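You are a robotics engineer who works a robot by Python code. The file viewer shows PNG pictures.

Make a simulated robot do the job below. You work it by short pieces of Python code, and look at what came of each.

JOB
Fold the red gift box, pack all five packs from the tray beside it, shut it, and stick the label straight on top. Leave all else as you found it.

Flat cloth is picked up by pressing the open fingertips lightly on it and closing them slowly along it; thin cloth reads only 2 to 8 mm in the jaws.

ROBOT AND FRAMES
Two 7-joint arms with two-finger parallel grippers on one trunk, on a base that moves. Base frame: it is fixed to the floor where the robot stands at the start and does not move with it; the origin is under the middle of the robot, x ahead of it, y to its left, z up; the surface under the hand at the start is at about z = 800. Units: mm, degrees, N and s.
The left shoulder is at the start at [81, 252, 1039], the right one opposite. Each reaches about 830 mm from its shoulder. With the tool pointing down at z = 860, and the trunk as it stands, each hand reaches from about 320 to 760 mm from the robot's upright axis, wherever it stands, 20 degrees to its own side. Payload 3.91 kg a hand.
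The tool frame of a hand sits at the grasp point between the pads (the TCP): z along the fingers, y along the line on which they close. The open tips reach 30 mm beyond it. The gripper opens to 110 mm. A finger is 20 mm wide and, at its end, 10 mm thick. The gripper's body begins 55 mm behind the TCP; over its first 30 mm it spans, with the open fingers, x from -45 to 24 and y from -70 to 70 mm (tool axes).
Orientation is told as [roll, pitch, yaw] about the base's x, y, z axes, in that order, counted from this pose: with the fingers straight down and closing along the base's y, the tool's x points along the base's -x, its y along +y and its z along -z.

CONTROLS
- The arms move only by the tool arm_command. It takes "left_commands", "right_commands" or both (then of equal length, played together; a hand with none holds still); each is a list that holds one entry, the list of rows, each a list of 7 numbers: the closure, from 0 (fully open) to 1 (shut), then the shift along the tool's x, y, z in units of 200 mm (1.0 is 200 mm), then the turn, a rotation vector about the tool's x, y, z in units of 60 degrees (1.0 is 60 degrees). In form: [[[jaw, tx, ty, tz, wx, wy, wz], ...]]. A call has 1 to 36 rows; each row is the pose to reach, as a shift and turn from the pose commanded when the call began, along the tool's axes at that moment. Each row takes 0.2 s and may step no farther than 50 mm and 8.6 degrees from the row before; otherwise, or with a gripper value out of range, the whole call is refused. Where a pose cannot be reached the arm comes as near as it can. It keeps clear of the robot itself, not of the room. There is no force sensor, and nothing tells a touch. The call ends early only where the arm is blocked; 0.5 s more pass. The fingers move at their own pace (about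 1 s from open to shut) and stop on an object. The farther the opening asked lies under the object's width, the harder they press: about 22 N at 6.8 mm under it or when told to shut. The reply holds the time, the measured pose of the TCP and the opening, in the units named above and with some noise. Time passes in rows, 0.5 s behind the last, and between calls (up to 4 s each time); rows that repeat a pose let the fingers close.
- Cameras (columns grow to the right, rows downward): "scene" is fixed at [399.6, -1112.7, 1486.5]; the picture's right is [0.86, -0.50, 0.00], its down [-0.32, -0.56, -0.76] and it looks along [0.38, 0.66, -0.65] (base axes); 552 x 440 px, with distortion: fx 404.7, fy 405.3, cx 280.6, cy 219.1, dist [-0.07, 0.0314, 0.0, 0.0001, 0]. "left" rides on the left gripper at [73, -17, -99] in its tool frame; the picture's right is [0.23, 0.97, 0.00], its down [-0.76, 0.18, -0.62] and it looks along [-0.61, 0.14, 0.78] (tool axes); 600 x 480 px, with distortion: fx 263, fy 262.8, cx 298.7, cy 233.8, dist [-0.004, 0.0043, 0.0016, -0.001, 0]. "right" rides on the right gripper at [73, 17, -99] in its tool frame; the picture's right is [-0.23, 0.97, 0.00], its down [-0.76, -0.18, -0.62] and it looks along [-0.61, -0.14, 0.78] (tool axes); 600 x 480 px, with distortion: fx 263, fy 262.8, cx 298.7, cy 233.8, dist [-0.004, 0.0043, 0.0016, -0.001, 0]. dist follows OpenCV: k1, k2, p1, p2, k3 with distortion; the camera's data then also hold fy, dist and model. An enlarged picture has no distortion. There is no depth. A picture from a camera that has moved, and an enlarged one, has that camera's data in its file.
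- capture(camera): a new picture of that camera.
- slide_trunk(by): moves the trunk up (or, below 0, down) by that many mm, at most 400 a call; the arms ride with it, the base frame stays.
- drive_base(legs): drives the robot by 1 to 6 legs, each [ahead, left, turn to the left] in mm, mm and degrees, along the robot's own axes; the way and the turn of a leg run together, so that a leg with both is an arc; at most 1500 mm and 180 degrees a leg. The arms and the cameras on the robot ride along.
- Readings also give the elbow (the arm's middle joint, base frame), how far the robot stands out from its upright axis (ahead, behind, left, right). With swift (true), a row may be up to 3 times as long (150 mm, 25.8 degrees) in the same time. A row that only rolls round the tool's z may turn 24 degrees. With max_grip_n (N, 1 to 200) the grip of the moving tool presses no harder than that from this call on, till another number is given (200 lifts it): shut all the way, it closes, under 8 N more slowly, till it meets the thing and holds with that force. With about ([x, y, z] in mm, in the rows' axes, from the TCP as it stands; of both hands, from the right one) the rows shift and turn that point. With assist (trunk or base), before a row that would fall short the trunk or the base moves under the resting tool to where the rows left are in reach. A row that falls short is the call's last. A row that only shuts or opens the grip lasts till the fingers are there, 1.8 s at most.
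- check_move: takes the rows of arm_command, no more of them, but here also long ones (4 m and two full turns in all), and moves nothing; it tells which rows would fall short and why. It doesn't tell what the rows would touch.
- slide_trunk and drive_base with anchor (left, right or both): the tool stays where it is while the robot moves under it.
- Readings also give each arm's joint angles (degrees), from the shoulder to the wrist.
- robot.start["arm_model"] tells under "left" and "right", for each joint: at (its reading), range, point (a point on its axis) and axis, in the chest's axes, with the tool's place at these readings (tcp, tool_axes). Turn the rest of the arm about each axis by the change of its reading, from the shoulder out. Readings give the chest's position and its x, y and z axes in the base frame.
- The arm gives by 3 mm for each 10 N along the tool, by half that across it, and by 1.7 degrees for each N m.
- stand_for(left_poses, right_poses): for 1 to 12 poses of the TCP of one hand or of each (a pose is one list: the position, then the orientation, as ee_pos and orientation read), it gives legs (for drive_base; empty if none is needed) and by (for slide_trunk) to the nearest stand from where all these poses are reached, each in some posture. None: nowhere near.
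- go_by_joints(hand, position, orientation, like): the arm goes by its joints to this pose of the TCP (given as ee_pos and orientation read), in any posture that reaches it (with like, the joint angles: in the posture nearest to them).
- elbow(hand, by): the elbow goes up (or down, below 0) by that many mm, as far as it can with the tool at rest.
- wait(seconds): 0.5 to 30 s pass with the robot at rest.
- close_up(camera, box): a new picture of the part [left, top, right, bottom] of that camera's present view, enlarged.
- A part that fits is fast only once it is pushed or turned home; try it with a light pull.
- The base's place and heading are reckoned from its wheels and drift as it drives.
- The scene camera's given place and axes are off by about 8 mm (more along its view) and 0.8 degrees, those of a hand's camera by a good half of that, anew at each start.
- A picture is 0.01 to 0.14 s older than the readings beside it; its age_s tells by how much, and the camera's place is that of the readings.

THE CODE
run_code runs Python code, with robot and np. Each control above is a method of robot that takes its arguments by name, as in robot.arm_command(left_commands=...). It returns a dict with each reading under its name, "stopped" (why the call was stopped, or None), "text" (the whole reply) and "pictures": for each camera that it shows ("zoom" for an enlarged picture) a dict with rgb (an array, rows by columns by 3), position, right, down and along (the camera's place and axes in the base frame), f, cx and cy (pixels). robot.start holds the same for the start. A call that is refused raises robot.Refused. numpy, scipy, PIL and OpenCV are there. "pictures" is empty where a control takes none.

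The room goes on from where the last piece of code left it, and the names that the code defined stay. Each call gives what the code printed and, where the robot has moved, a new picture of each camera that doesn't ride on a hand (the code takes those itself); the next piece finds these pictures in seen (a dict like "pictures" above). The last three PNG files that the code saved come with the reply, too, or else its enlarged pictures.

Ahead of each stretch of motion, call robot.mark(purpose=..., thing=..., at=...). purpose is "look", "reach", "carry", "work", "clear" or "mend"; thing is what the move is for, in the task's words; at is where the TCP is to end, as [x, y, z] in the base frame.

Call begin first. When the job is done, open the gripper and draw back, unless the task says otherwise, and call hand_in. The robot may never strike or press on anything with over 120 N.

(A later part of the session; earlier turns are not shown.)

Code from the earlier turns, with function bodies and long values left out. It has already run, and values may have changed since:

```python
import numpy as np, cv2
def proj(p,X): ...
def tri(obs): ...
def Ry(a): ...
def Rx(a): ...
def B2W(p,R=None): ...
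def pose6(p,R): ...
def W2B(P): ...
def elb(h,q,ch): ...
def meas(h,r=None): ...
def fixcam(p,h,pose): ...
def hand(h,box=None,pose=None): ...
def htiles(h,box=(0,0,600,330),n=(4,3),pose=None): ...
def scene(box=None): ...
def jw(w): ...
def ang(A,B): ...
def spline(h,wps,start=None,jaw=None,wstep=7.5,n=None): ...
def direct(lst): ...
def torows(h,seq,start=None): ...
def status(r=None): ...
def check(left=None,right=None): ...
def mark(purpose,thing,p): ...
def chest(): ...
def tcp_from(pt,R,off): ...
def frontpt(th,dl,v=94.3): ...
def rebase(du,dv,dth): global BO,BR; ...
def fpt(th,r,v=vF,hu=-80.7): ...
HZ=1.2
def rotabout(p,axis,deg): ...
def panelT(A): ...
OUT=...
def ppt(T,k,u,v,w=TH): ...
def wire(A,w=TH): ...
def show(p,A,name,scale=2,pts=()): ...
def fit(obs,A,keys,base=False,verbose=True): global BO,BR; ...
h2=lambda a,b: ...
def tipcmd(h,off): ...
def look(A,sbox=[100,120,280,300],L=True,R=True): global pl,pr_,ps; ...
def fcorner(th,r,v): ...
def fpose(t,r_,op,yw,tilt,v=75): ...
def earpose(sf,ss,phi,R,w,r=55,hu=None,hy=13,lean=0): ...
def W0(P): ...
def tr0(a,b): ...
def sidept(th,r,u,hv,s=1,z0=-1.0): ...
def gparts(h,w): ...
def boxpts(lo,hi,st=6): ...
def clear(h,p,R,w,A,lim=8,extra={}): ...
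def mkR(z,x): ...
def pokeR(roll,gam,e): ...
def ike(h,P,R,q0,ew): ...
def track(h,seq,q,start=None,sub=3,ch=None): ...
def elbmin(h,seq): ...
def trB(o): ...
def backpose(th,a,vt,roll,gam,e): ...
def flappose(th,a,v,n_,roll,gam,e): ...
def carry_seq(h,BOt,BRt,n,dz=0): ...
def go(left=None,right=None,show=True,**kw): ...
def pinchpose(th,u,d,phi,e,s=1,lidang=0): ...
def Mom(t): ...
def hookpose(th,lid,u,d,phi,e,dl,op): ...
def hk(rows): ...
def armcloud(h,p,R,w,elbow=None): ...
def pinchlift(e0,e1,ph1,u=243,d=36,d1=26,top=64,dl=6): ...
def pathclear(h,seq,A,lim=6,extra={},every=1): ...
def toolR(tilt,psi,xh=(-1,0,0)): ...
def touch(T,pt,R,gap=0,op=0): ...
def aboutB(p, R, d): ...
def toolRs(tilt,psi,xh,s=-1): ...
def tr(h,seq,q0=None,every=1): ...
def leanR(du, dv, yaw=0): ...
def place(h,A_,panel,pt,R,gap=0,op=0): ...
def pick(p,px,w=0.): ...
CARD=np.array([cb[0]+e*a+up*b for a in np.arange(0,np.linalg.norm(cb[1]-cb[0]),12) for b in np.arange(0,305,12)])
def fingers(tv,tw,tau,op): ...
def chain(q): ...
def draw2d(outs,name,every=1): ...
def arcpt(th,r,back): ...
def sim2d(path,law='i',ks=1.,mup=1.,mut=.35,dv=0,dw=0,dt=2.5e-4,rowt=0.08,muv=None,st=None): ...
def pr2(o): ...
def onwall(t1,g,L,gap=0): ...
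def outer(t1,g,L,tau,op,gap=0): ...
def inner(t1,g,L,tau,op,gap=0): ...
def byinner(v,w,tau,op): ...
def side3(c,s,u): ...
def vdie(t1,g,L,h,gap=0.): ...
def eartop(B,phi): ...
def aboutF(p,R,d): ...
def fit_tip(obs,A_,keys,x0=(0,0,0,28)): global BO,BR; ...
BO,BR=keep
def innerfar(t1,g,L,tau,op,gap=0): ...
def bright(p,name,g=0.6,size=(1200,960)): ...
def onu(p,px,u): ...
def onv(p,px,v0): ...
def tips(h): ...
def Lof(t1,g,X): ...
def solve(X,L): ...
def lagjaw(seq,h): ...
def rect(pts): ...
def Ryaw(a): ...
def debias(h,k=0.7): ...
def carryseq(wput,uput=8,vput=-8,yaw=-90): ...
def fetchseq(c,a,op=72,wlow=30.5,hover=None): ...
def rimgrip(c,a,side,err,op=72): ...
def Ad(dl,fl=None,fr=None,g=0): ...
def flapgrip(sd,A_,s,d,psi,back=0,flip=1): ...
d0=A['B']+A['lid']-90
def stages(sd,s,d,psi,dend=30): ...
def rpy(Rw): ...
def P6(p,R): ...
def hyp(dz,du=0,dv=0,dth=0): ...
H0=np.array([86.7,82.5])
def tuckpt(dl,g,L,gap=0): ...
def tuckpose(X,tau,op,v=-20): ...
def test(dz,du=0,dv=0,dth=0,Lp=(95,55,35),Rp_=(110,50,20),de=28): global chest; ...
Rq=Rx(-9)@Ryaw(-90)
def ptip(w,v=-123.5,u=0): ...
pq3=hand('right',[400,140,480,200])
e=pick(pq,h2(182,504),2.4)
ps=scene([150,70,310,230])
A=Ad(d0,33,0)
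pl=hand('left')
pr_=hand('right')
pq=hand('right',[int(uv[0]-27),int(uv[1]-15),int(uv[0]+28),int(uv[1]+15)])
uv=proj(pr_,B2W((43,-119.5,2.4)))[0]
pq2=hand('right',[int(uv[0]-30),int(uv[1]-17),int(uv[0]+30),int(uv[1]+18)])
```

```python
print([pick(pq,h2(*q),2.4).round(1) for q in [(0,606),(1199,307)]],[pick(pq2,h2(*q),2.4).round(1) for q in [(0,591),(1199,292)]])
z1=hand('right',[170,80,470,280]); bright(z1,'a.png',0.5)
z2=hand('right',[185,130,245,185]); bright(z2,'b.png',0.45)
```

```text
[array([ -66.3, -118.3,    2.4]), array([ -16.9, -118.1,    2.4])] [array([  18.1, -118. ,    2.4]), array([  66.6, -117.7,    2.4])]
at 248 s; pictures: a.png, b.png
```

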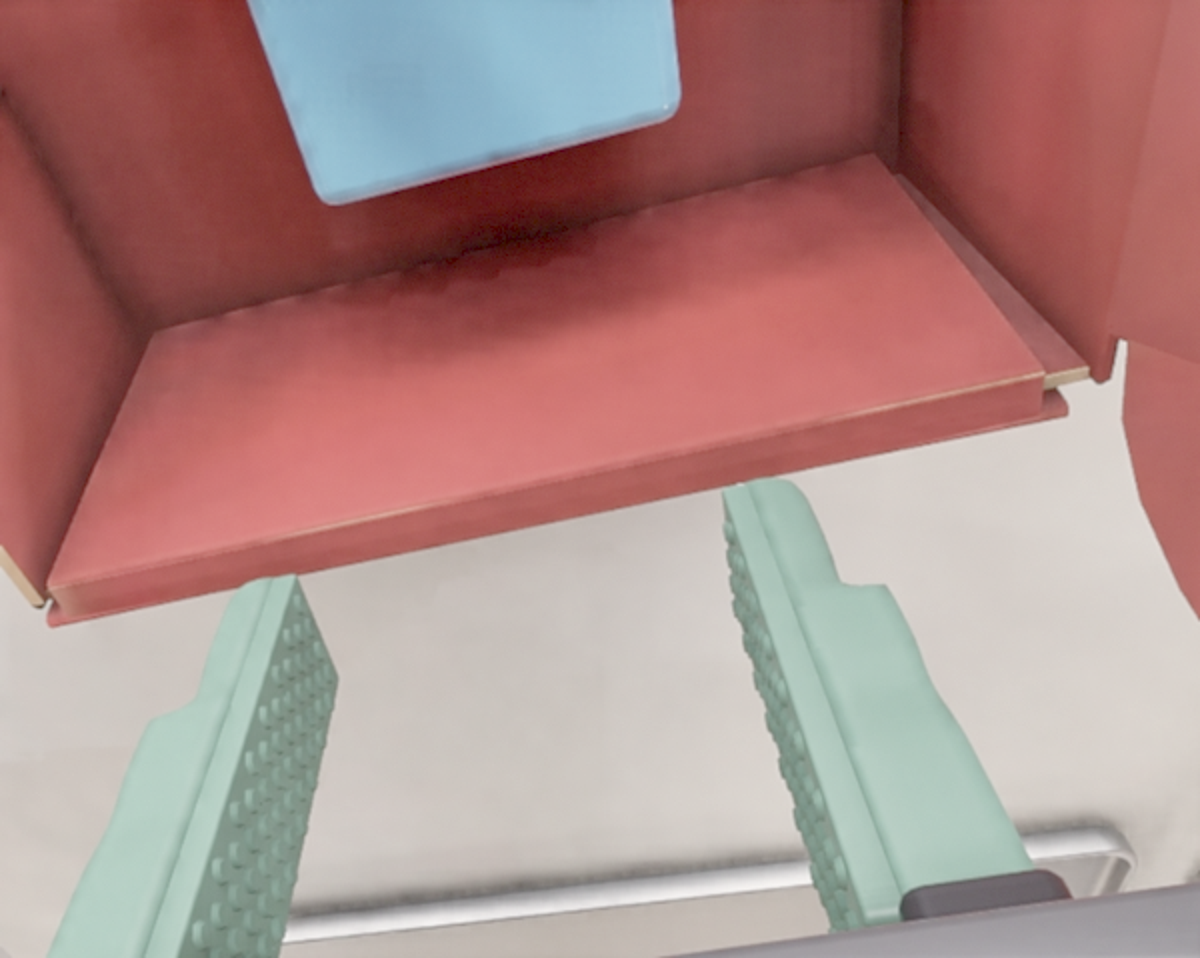

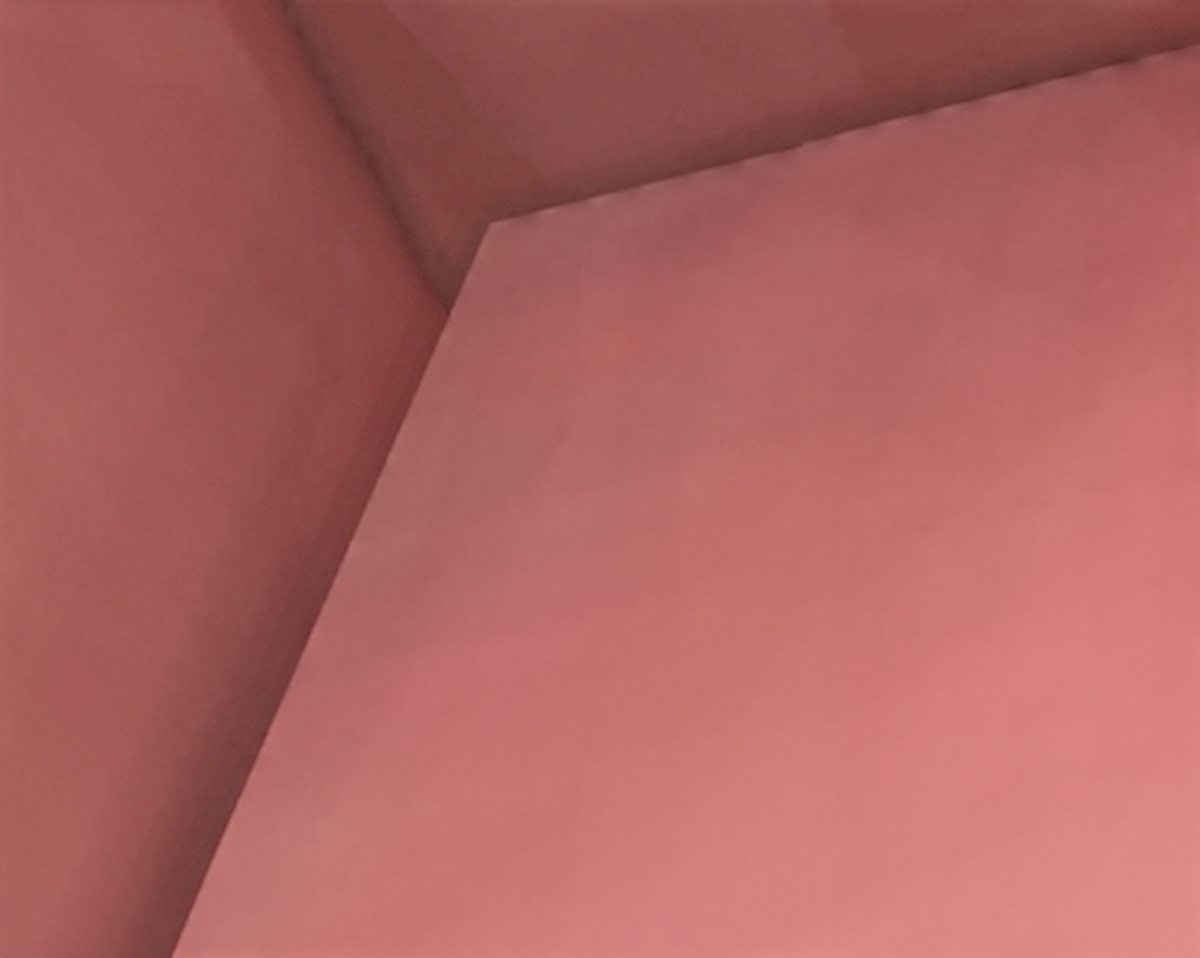

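```python
status()
look(A,[60,80,330,340])
```

```text
left at [ 20.3 208.2 305.7] err [-0.7  0.9  2. ] rot [-0.1 -0.1 -0. ] w 29.9 q [ 112.   46.  -63.  114.  -81.  113. -106.] elb [-86. 469. 369.]
right at [   1.8 -119.2  132.1] err [ 1.8 -0.4  2.5] rot [-0.1 -0.1 -0.2] w 59.3 q [ 120.   26. -105.  110.   89.  -85.  170.] elb [ -81. -376.  390.]
t 247.7 stopped None chest [233.1, -389.6, 1173.3]
at 248 s; pictures: a.png, b.png, c.png
```

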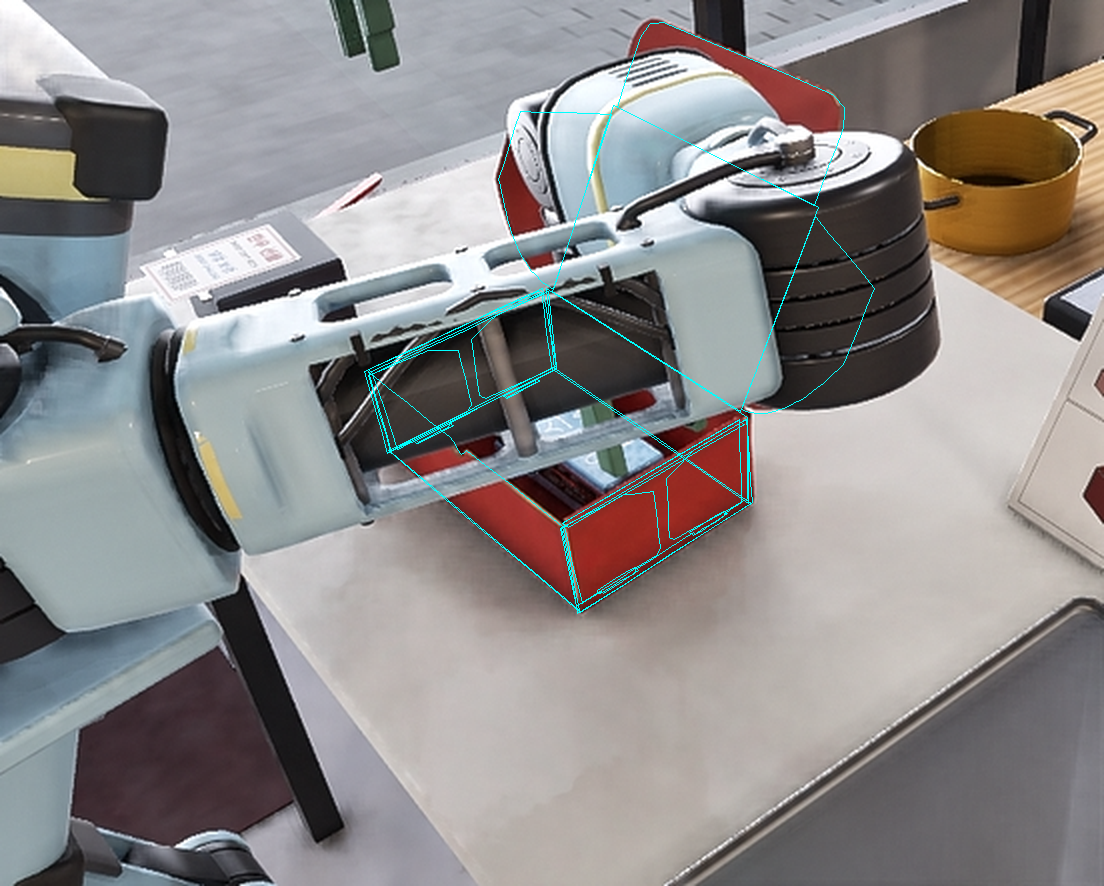

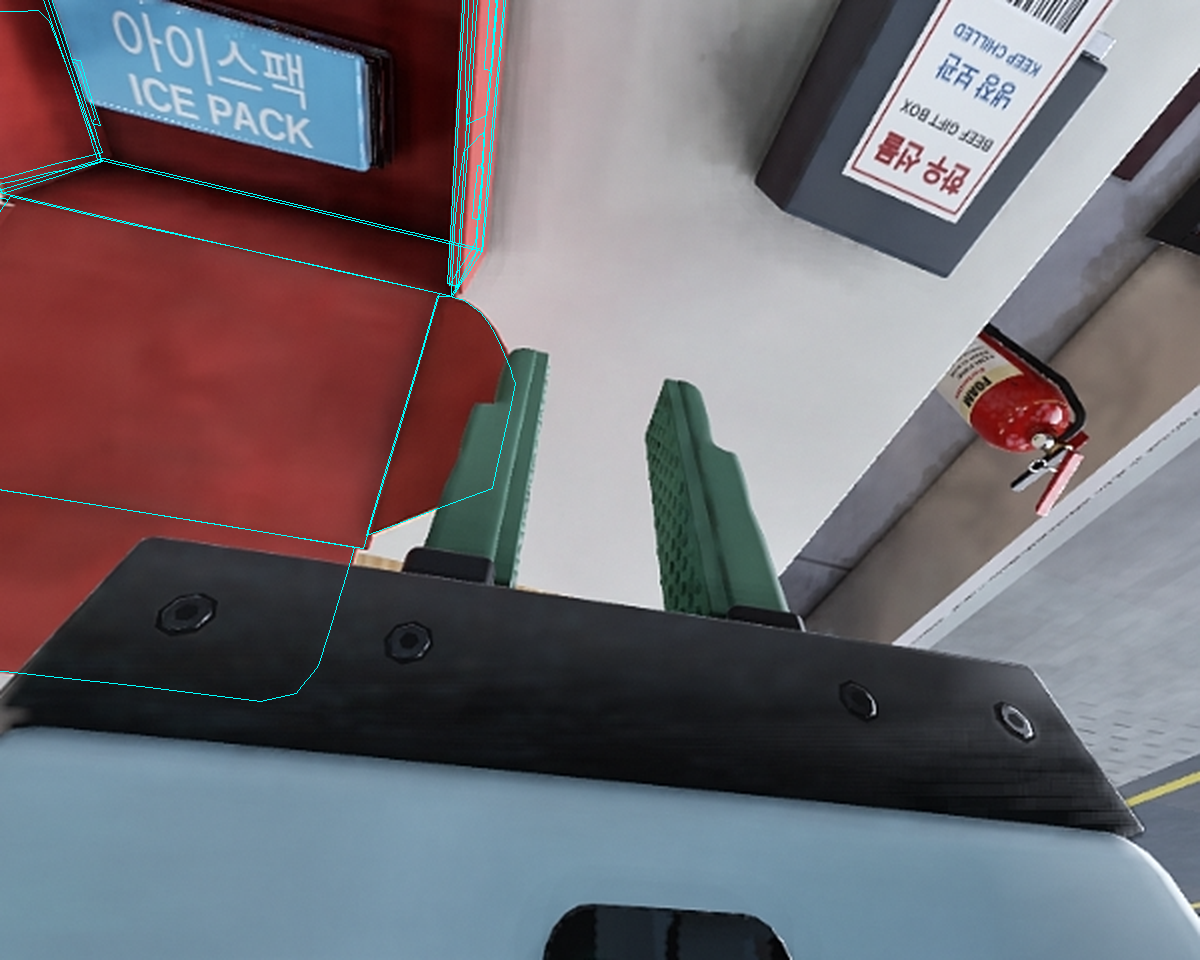

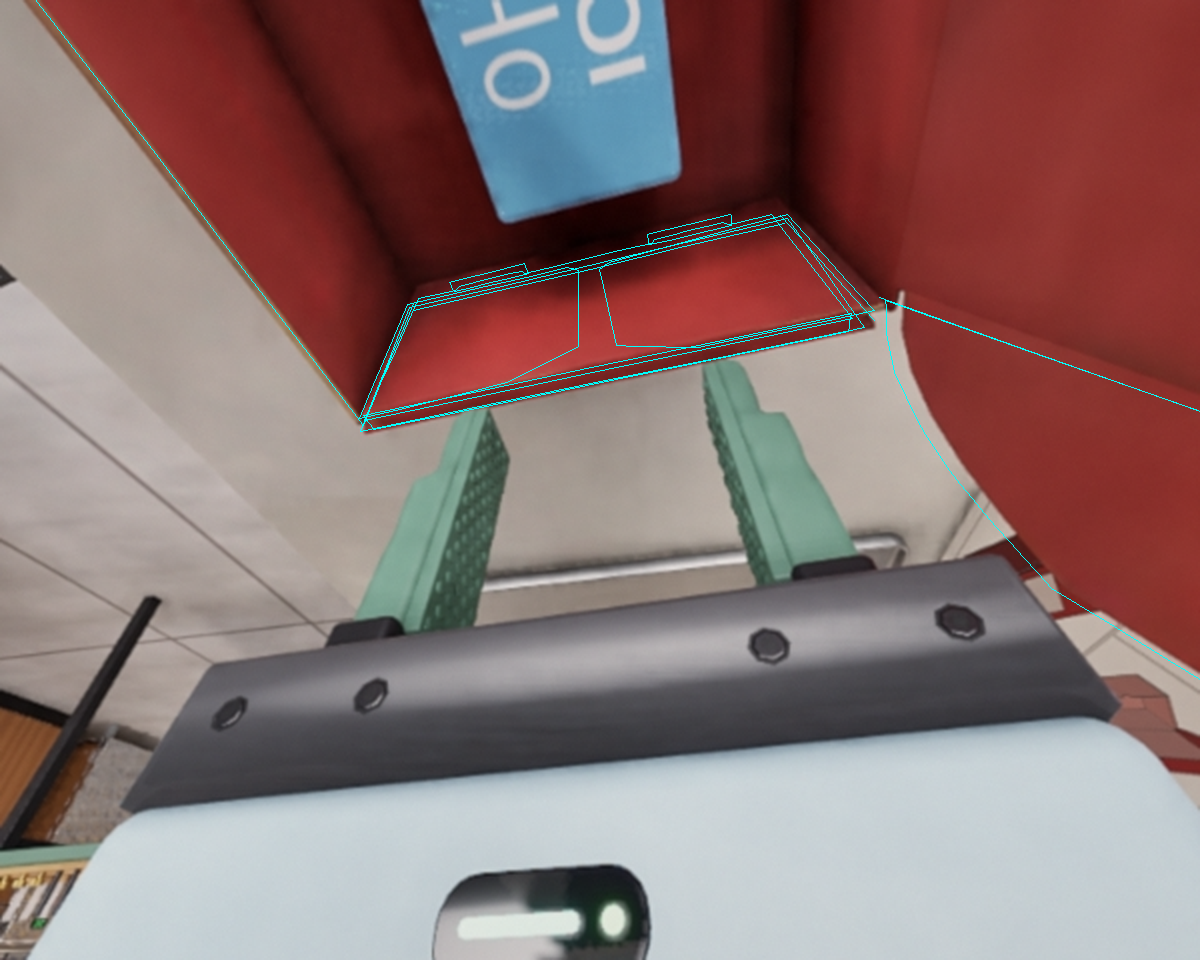

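```python
z1=hand('right',[380,80,560,224]); show(z1,A,'a.png')
z2=hand('left',[160,90,310,210]); show(z2,A,'b.png')
z3=hand('left',[0,0,150,120]); show(z3,A,'c.png')
```

```text
at 248 s; pictures: a.png, b.png, c.png
```

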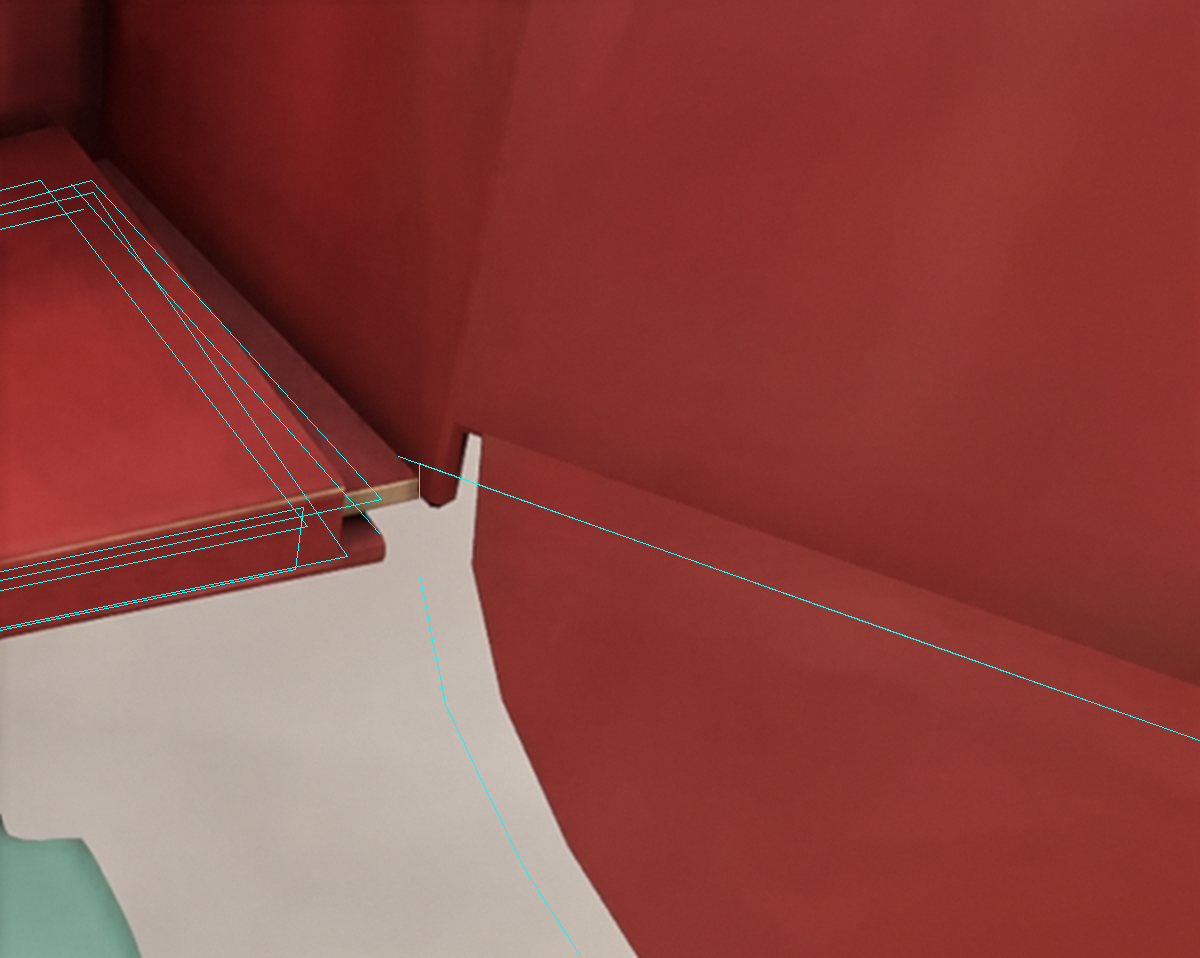

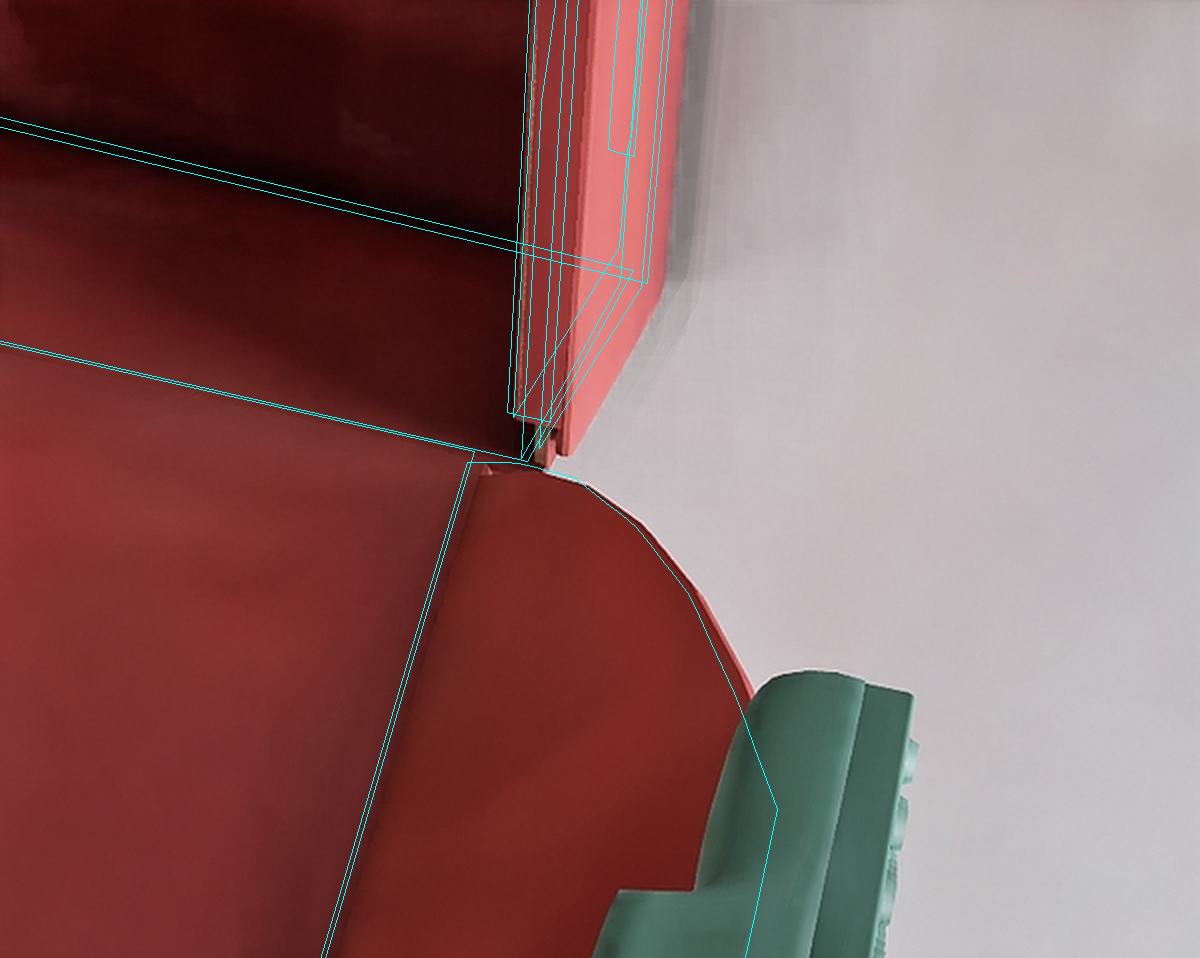

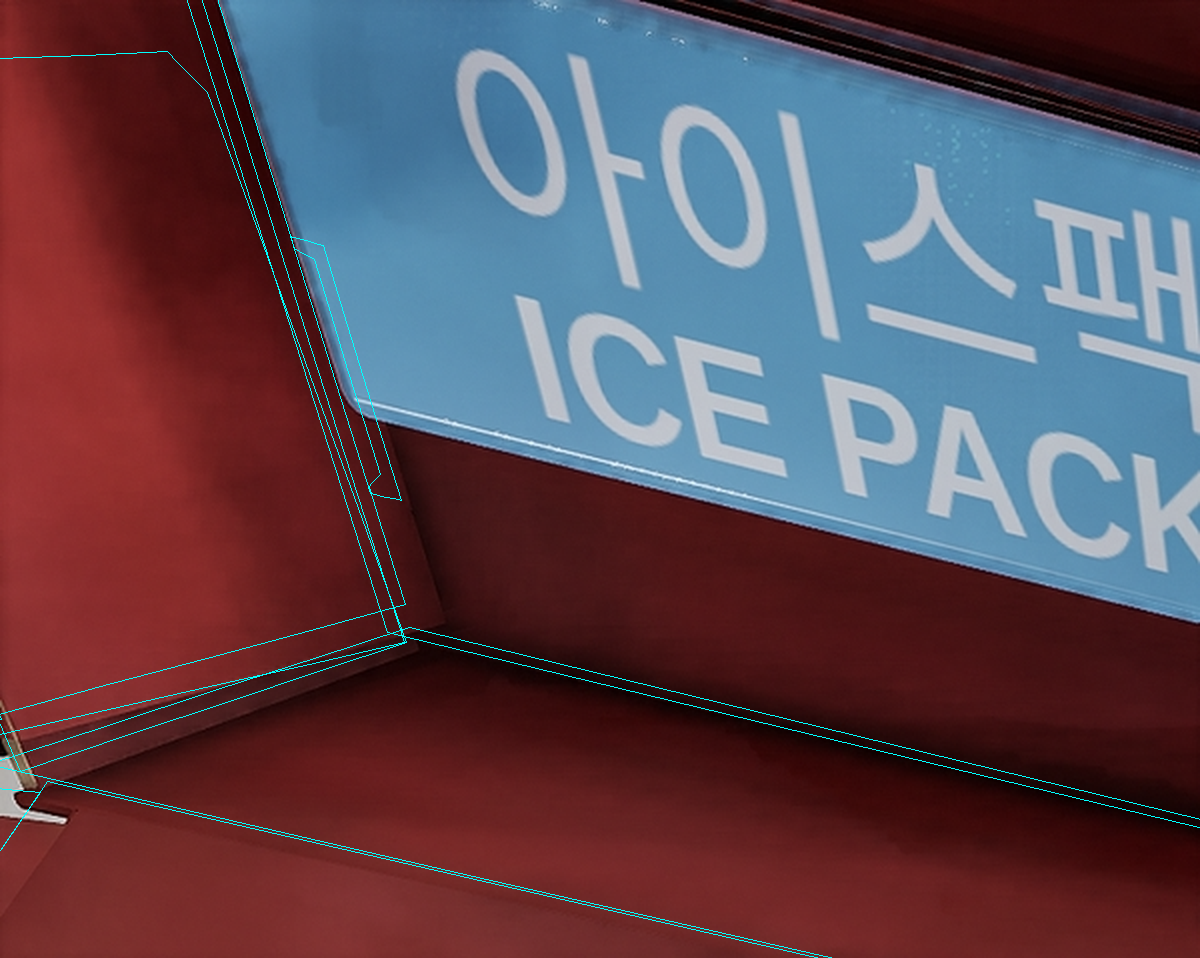

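```python
print({k:np.round(v,1).tolist() for k,v in OUT.items() if k in('lid','fL','fR','tuck','B','F','R','sR','iR')})
print(H0,d0,HZ)
for nm,obs in [('flapR corner',[(z1,h2(482,437)),(z3,h2(66,824))]),('B top right',[(z1,h2(437,505)),(z3,h2(14,800))]),('ear top',[(z1,h2(417,480)),(z3,h2(38,783))]),('inner foot rear',[(z1,h2(62,127)),(z3,h2(444,622))])]:
    X,res=tri([(p,np.array(px)) for p,px in obs]); print(nm,W2B(X).round(1),res)
T=panelT(A)
print((T['fR']@[165.5,-117.6,2.4,1]).round(1),(T['B']@[163,-125,1.2,1]).round(1))
```

```text
{'F': [[[-81.5, -125.6], [-162.6, -125.6], [-162.6, -10.5], [-152.0, 0.0], [-162.6, 10.5], [-162.6, 125.6], [-81.5, 125.6]]], 'B': [[[81.5, -125.6], [163.0, -125.6], [163.0, 125.6], [81.5, 125.6]]], 'lid': [[[163.0, -117.6], [323.0, -117.6], [323.0, 117.6], [163.0, 117.6]]], 'tuck': [[[323, -113], [380, -113], [393, -107], [398, -93], [398, 93], [393, 107], [380, 113], [323, 113]]], 'fL': [[[165.0, 117.6], [167.0, 128.0], [172.0, 140.0], [183.0, 154.0], [196.0, 166.0], [214.0, 178.0], [233.0, 189.0], [290.6, 189.0], [316.0, 117.6]]], 'fR': [[[165.0, -117.6], [167.0, -128.0], [172.0, -140.0], [183.0, -154.0], [196.0, -166.0], [214.0, -178.0], [233.0, -189.0], [290.6, -189.0], [316.0, -117.6]]], 'R': [[[-83.0, -128.5], [-83.0, -210.0], [83.0, -210.0], [83.0, -128.5]]], 'sR': [[[-79.0, -210.0], [-79.0, -216.5], [79.0, -216.5], [79.0, -210.0]]], 'iR': [[[-79.0, -216.5], [-76.0, -295.7], [-59.0, -295.7], [-57.5, -298.7], [-29.0, -298.7], [-27.5, -295.7], [27.5, -295.7], [29.0, -298.7], [57.5, -298.7], [59.0, -295.7], [76.0, -295.7], [79.0, -216.5]]]}
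[86.7 82.5] -31.5 1.2
flapR corner [  90.7 -115.4   85.8] [0.4, 0.4]
B top right [  89.4 -122.9   83.8] [0.1, 0.1]
ear top [  87.7 -121.1   81.6] [0.7, 0.7]
inner foot rear [  77.7 -117.2    4.2] [0.5, 0.5]
[  87.  -117.6   85.3    1. ] [  86.8 -125.    82.5    1. ]
at 248 s; pictures: none, as the robot has not moved
```

```python
z4=hand('right',[140,130,290,250]); show(z4,A,'a.png')
z5=hand('left',[140,220,290,340]); show(z5,A,'b.png')
z6=scene([160,70,300,250]); show(z6,A,'c.png')
```

```text
at 248 s; pictures: a.png, b.png, c.png
```

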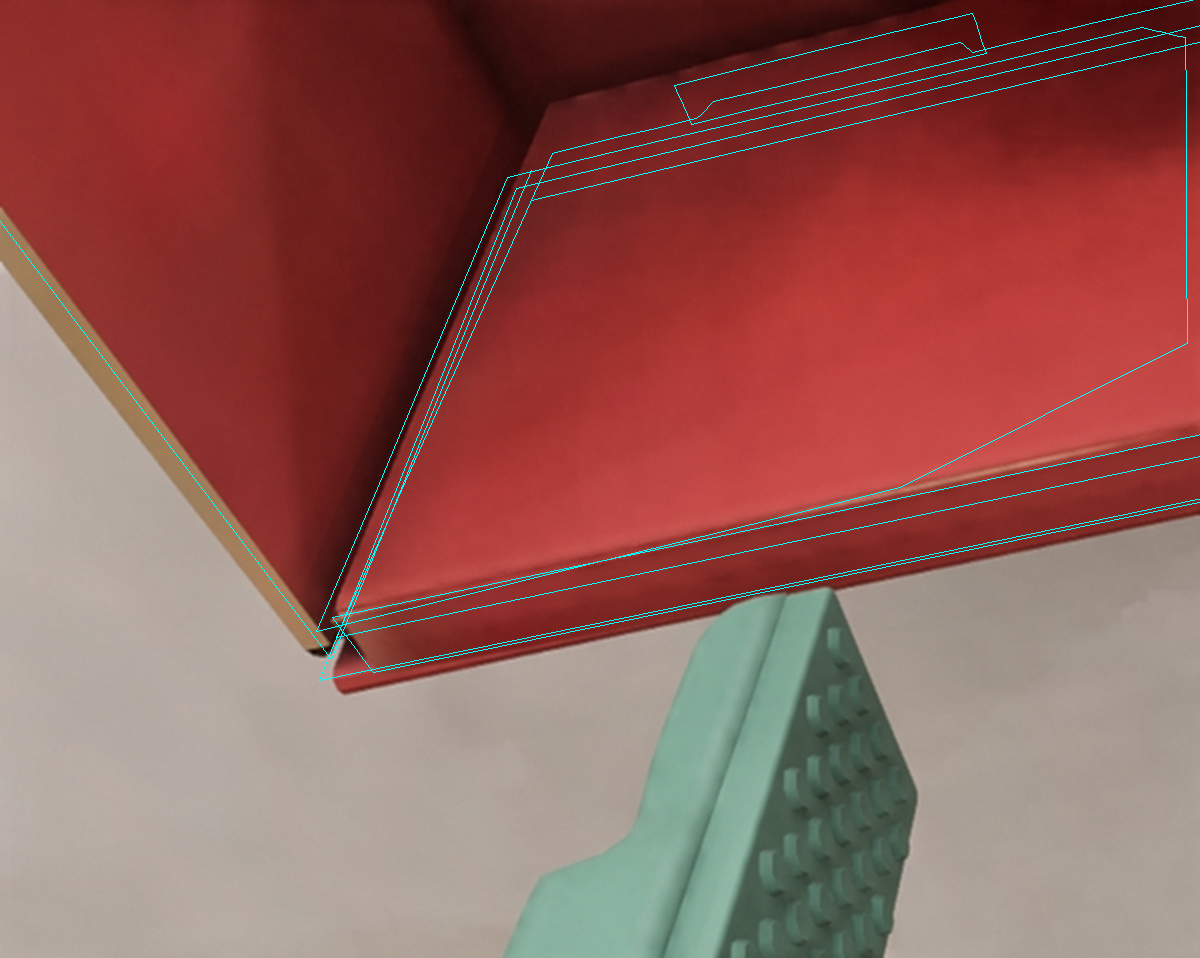

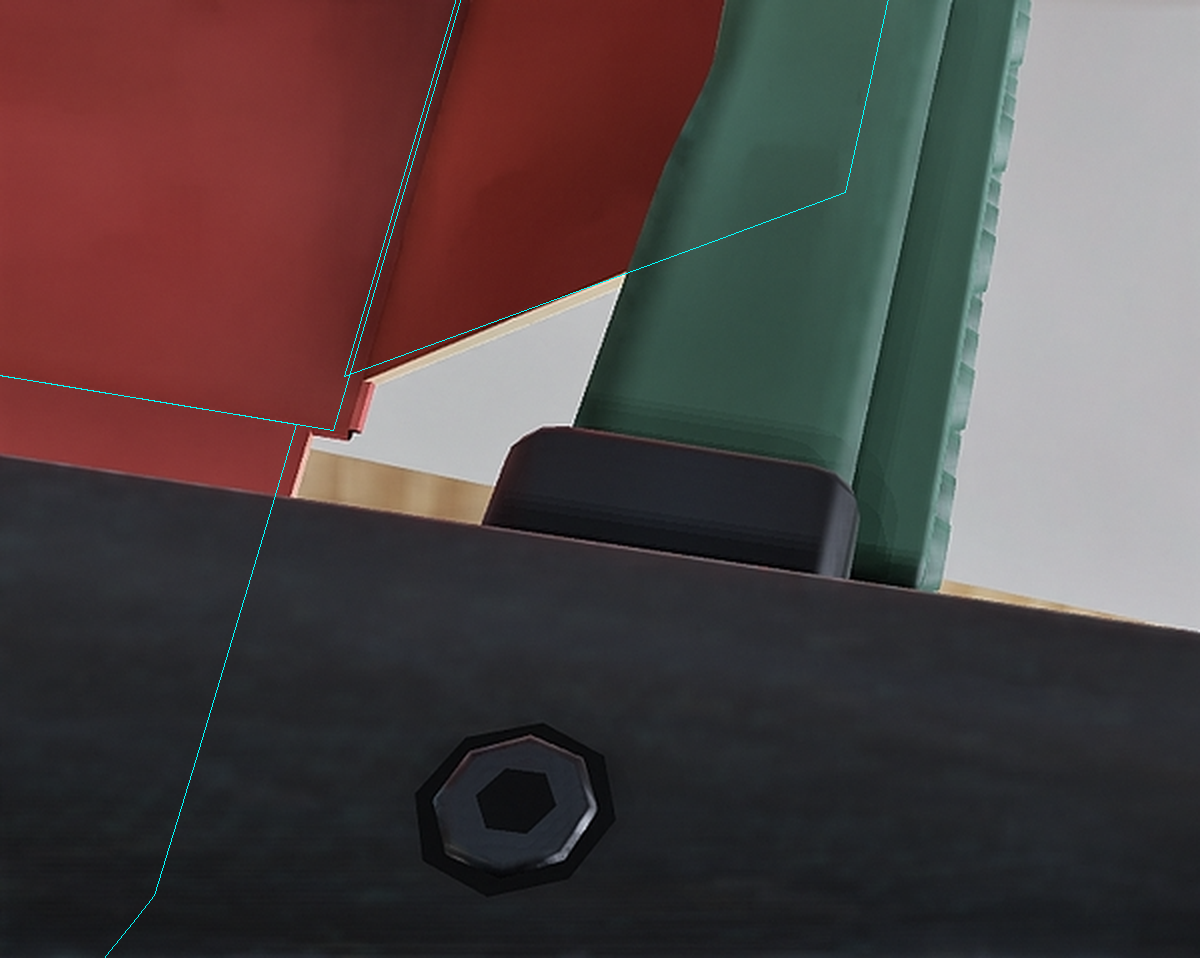

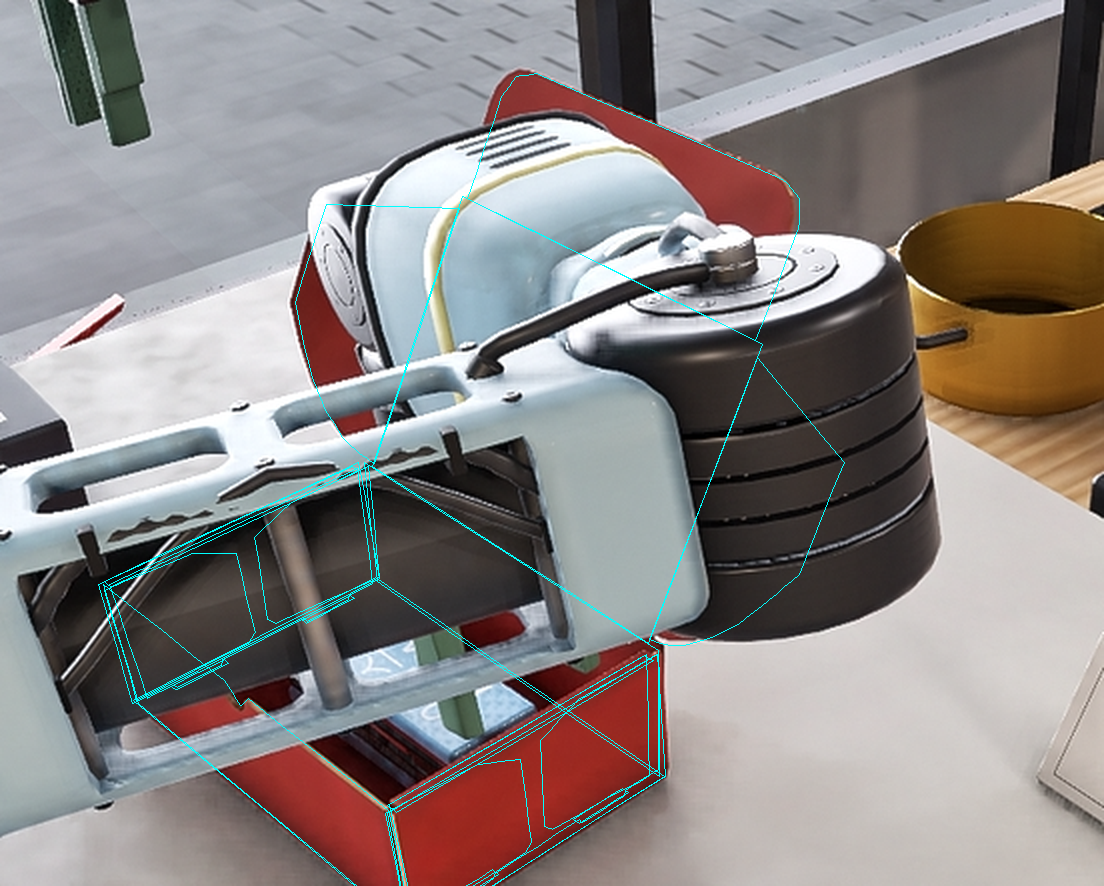

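```python
obs=[(z4,h2(317,650),'F',-162.6,-125.6,1.2),(z4,h2(342,692),'R',-83,-210,0),(z1,h2(383,558),'R',83,-210,0),(z1,h2(437,503),'B',163,-125.6,1.2),(z1,h2(482,437),'fR',165,-117.6,2.4),
(z2,h2(568,454),'L',83,210,0),(z2,h2(488,473),'fL',165,117.6,2.4),(z5,h2(350,436),'lid',323,117.6,2.4),(z3,h2(66,824),'fR',165,-117.6,2.4),(z6,h2(390,808),'F',-162.6,-125.6,1.2),(z6,h2(664,776),'base',83,-129.7,0)]
x=fit(obs,A,['F','B','lid'],base=True)
# lid hinge ends seen by the left camera
for p,px in[(z2,h2(488,473)),(z3,h2(66,824))]: print(pick(p,px,86).round(1))
print(pick(z1,h2(482,437),86).round(1))
```

```text
{'F': np.float64(89.3), 'B': np.float64(84.9), 'lid': np.float64(-24.9)} base [0.77 1.53 0.45] res mm [ 1.1  0.1  0.6 -0.3 -1.6 -0.5  0.3 -0.5 -1.5 -0.7  0.2 -0.1 -1.1  0.5  0.   0.   1.  -0.2 -1.   0.4  2.1  0.2]
[ 87.4 120.5  86. ]
[  90.1 -114.8   86. ]
[  91.  -115.5   86. ]
at 248 s; pictures: none, as the robot has not moved
```

```python
rebase(0.77,1.53,0.45); A.update(F=89.3,B=84.9,lid=-24.9); d0=-30.0
H0=(panelT(A)['lid']@[163,0,1.2,1])[[0,2]]; print(H0)
print(CARD.shape, CARD[:2], ((CARD-BO)@BR).min(0),((CARD-BO)@BR).max(0))
CB=(CARD-BO)@BR if CARD[:,2].min()>700 else CARD
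Lp=(95,55,35); Rp=(110,50,20)
for h,sd,pp in[('left',1,Lp),('right',-1,Rp)]:
    for A_,p,R in stages(sd,*pp,dend=28):
        print(h,p.round(0),R[:,2].round(2),R[:,0].round(2),{k:v for k,v in clear(h,p,R,3,A_,25,{'card':CB}).items() if not k.startswith(('tip/f','fing/f'))})
```

```text
[88.74 82.38]
(910, 3) [[ 242.49 -263.04    0.  ]
 [ 248.28 -262.99   10.51]] [-452.48 -295.41 -800.  ] [-205.16  136.32 -537.2 ]
left [110. 164. 180.] [-0.14 -0.48 -0.87] [-0.67  0.69 -0.27] {'clamp/fL': 4.9, 'body/fL': 17.7, 'block/fL': 24.9}
left [ 86. 151. 187.] [ 0.1  -0.35 -0.93] [-0.82  0.5  -0.28] {'clamp/fL': 4.9, 'body/fL': 17.7, 'block/fL': 24.9}
left [ 63. 135. 188.] [ 0.31 -0.18 -0.93] [-0.9   0.26 -0.35] {'clamp/fL': 4.9, 'body/fL': 17.7, 'block/fL': 24.9}
left [ 44. 117. 183.] [ 0.48  0.01 -0.87] [-0.87 -0.01 -0.48] {'clamp/fL': 4.9, 'body/fL': 17.7, 'block/fL': 24.9}
left [ 15. 117. 164.] [ 0.73  0.01 -0.68] [-0.68 -0.01 -0.73] {'clamp/fL': 4.9, 'body/fL': 17.7, 'block/fL': 24.9}
left [ -4. 117. 140.] [ 0.89  0.01 -0.45] [-0.45 -0.01 -0.89] {'clamp/fL': 4.9, 'body/fL': 17.7, 'block/fL': 24.9}
right [ 144. -168.  178.] [-0.47  0.34 -0.81] [-0.17 -0.94 -0.3 ] {'clamp/fR': 17.0}
right [ 109. -161.  193.] [-0.21  0.3  -0.93] [-0.57 -0.81 -0.13] {'clamp/fR': 17.0}
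right [  75. -143.  200.] [ 0.04  0.17 -0.98] [-0.88 -0.47 -0.12] {'clamp/fR': 17.0}
right [  51. -117.  197.] [ 0.24 -0.01 -0.97] [-0.97  0.02 -0.24] {'clamp/fR': 17.0}
right [  17. -117.  180.] [ 0.53 -0.01 -0.85] [-0.85  0.02 -0.53] {'clamp/fR': 17.0}
right [  -7. -117.  156.] [ 0.74 -0.01 -0.67] [-0.67  0.02 -0.74] {'clamp/fR': 17.0}
at 248 s; pictures: none, as the robot has not moved
```

```python
CB=CARD; print(CB.min(0),CB.max(0))
def prepose(sd,f_act,f_tool,pp,back):
    p,_=flapgrip(sd,Ad(d0,f_act,f_act),*pp); _,R=flapgrip(sd,Ad(d0,f_tool,f_tool),*pp)
    return p-back*R[:,2],R
pR,RR=prepose(-1,0,10,Rp,75); pR0,_=prepose(-1,0,10,Rp,0)
pL,RL=prepose(1,33,47,Lp,70); pL0,_=prepose(1,33,47,Lp,0)
print(pR.round(0),pL.round(0))
sR=spline('right',[((2,-122,175),Rx(-6)@Ryaw(-70),jw(60),40),((40,-150,262),Ryaw(5),jw(55),45),((118,-190,285),Ry(10)@Rx(12)@Ryaw(62),jw(50),40),(pR,RR,jw(50),35)],wstep=8.2)
sL=spline('left',[(pL,RL,jw(50),30)],wstep=7)
print(len(sR),len(sL))
sRa=sR+spline('right',[(pR0,RR,jw(50),20)],start=sR[-1][:2],jaw=jw(50)); sLa=sL+spline('left',[(pL0,RL,jw(50),20)],start=sL[-1][:2],jaw=jw(50))
print(pathclear('right',sRa,A,30,{'card':CB})); print(pathclear('left',sLa,A,30))
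elbmin('right',sRa); elbmin('left',sLa)
for P,R,j in sR: print(W2B(P).round(0),(BR.T@R)[:,2].round(2),(BR.T@R)[:,0].round(2))
check(left=sLa,right=sRa);
```

```text
[ 242.49 -671.03    0.  ] [ 390.84 -261.74  262.8 ]
[ 175. -193.  241.] [114. 191. 244.]
22 7
{'tip/fR': (20.0, 25), 'fing/fR': (20.4, 24), 'clamp/fR': (26.9, 25)}
{'tip/fL': (17.0, 10), 'fing/fL': (19.8, 8), 'tip/lid': (29.1, 10), 'clamp/fL': (20.7, 10), 'body/fL': (18.0, 10), 'block/fL': (24.9, 10)}
elbow min w 340.0 end [ -69. -330.  340.] q min [ 109.    3. -104.   11.   91. -115.  -64.] max [127.  35. -83. 111. 113. -86. 161.]
elbow min w 283.0 end [-88. 456. 283.] q min [  93.   43.  -62.   95.  -88.   88. -163.] max [ 109.   47.  -58.  113.  -83.  110. -115.]
[  -1. -121.  149.] [ 0.   -0.14 -0.99] [-0.13  0.98 -0.14]
[   1. -121.  166.] [ 0.   -0.12 -0.99] [-0.26  0.96 -0.11]
[   3. -122.  180.] [ 0.   -0.1  -0.99] [-0.39  0.91 -0.09]
[   5. -124.  193.] [ 0.01 -0.09 -1.  ] [-0.52  0.85 -0.08]
[   8. -126.  204.] [ 0.01 -0.08 -1.  ] [-0.63  0.77 -0.07]
[  11. -129.  215.] [ 0.02 -0.07 -1.  ] [-0.73  0.68 -0.06]
[  15. -132.  225.] [ 0.02 -0.06 -1.  ] [-0.82  0.57 -0.05]
[  19. -135.  235.] [ 0.02 -0.04 -1.  ] [-0.89  0.45 -0.04]
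[  24. -139.  243.] [ 0.02 -0.03 -1.  ] [-0.95  0.33 -0.03]
[  29. -142.  250.] [ 0.01 -0.02 -1.  ] [-0.98  0.19 -0.02]
[  34. -146.  257.] [ 0.01 -0.01 -1.  ] [-1.    0.05 -0.01]
[  40. -150.  262.] [ 0. -0. -1.] [-1.   -0.08 -0.  ]
[  47. -154.  267.] [-0.01  0.04 -1.  ] [-0.98 -0.22  0.  ]
[  55. -160.  271.] [-0.02  0.07 -1.  ] [-0.94 -0.34 -0.  ]
[  64. -166.  275.] [-0.04  0.11 -0.99] [-0.88 -0.47 -0.01]
[  75. -172.  279.] [-0.07  0.14 -0.99] [-0.81 -0.58 -0.02]
[  87. -178.  282.] [-0.1   0.16 -0.98] [-0.73 -0.68 -0.04]
[ 100. -184.  284.] [-0.13  0.19 -0.97] [-0.63 -0.77 -0.06]
[ 114. -189.  285.] [-0.16  0.2  -0.97] [-0.53 -0.85 -0.09]
[ 130. -192.  280.] [-0.23  0.25 -0.94] [-0.45 -0.89 -0.12]
[ 152. -193.  263.] [-0.33  0.3  -0.9 ] [-0.38 -0.91 -0.17]
[ 175. -193.  241.] [-0.42  0.34 -0.84] [-0.31 -0.93 -0.21]
every row is in reach
at 248 s; pictures: scene
```

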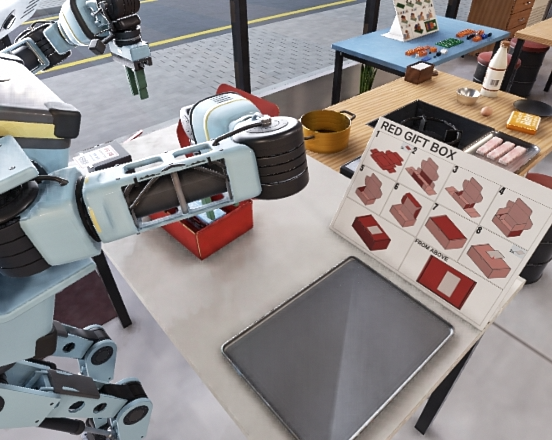

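```python
zc=scene([325,105,545,335]); show(zc,None,'a.png')
zc2=scene([340,180,530,330]); show(zc2,None,'b.png')
p=scene()
print(pick(p,(332,228),0).round(0),pick(p,(484,327),0).round(0))
```

```text
[ 224. -277.    0.] [ 202. -692.    0.]
at 248 s; pictures: a.png, b.png
```

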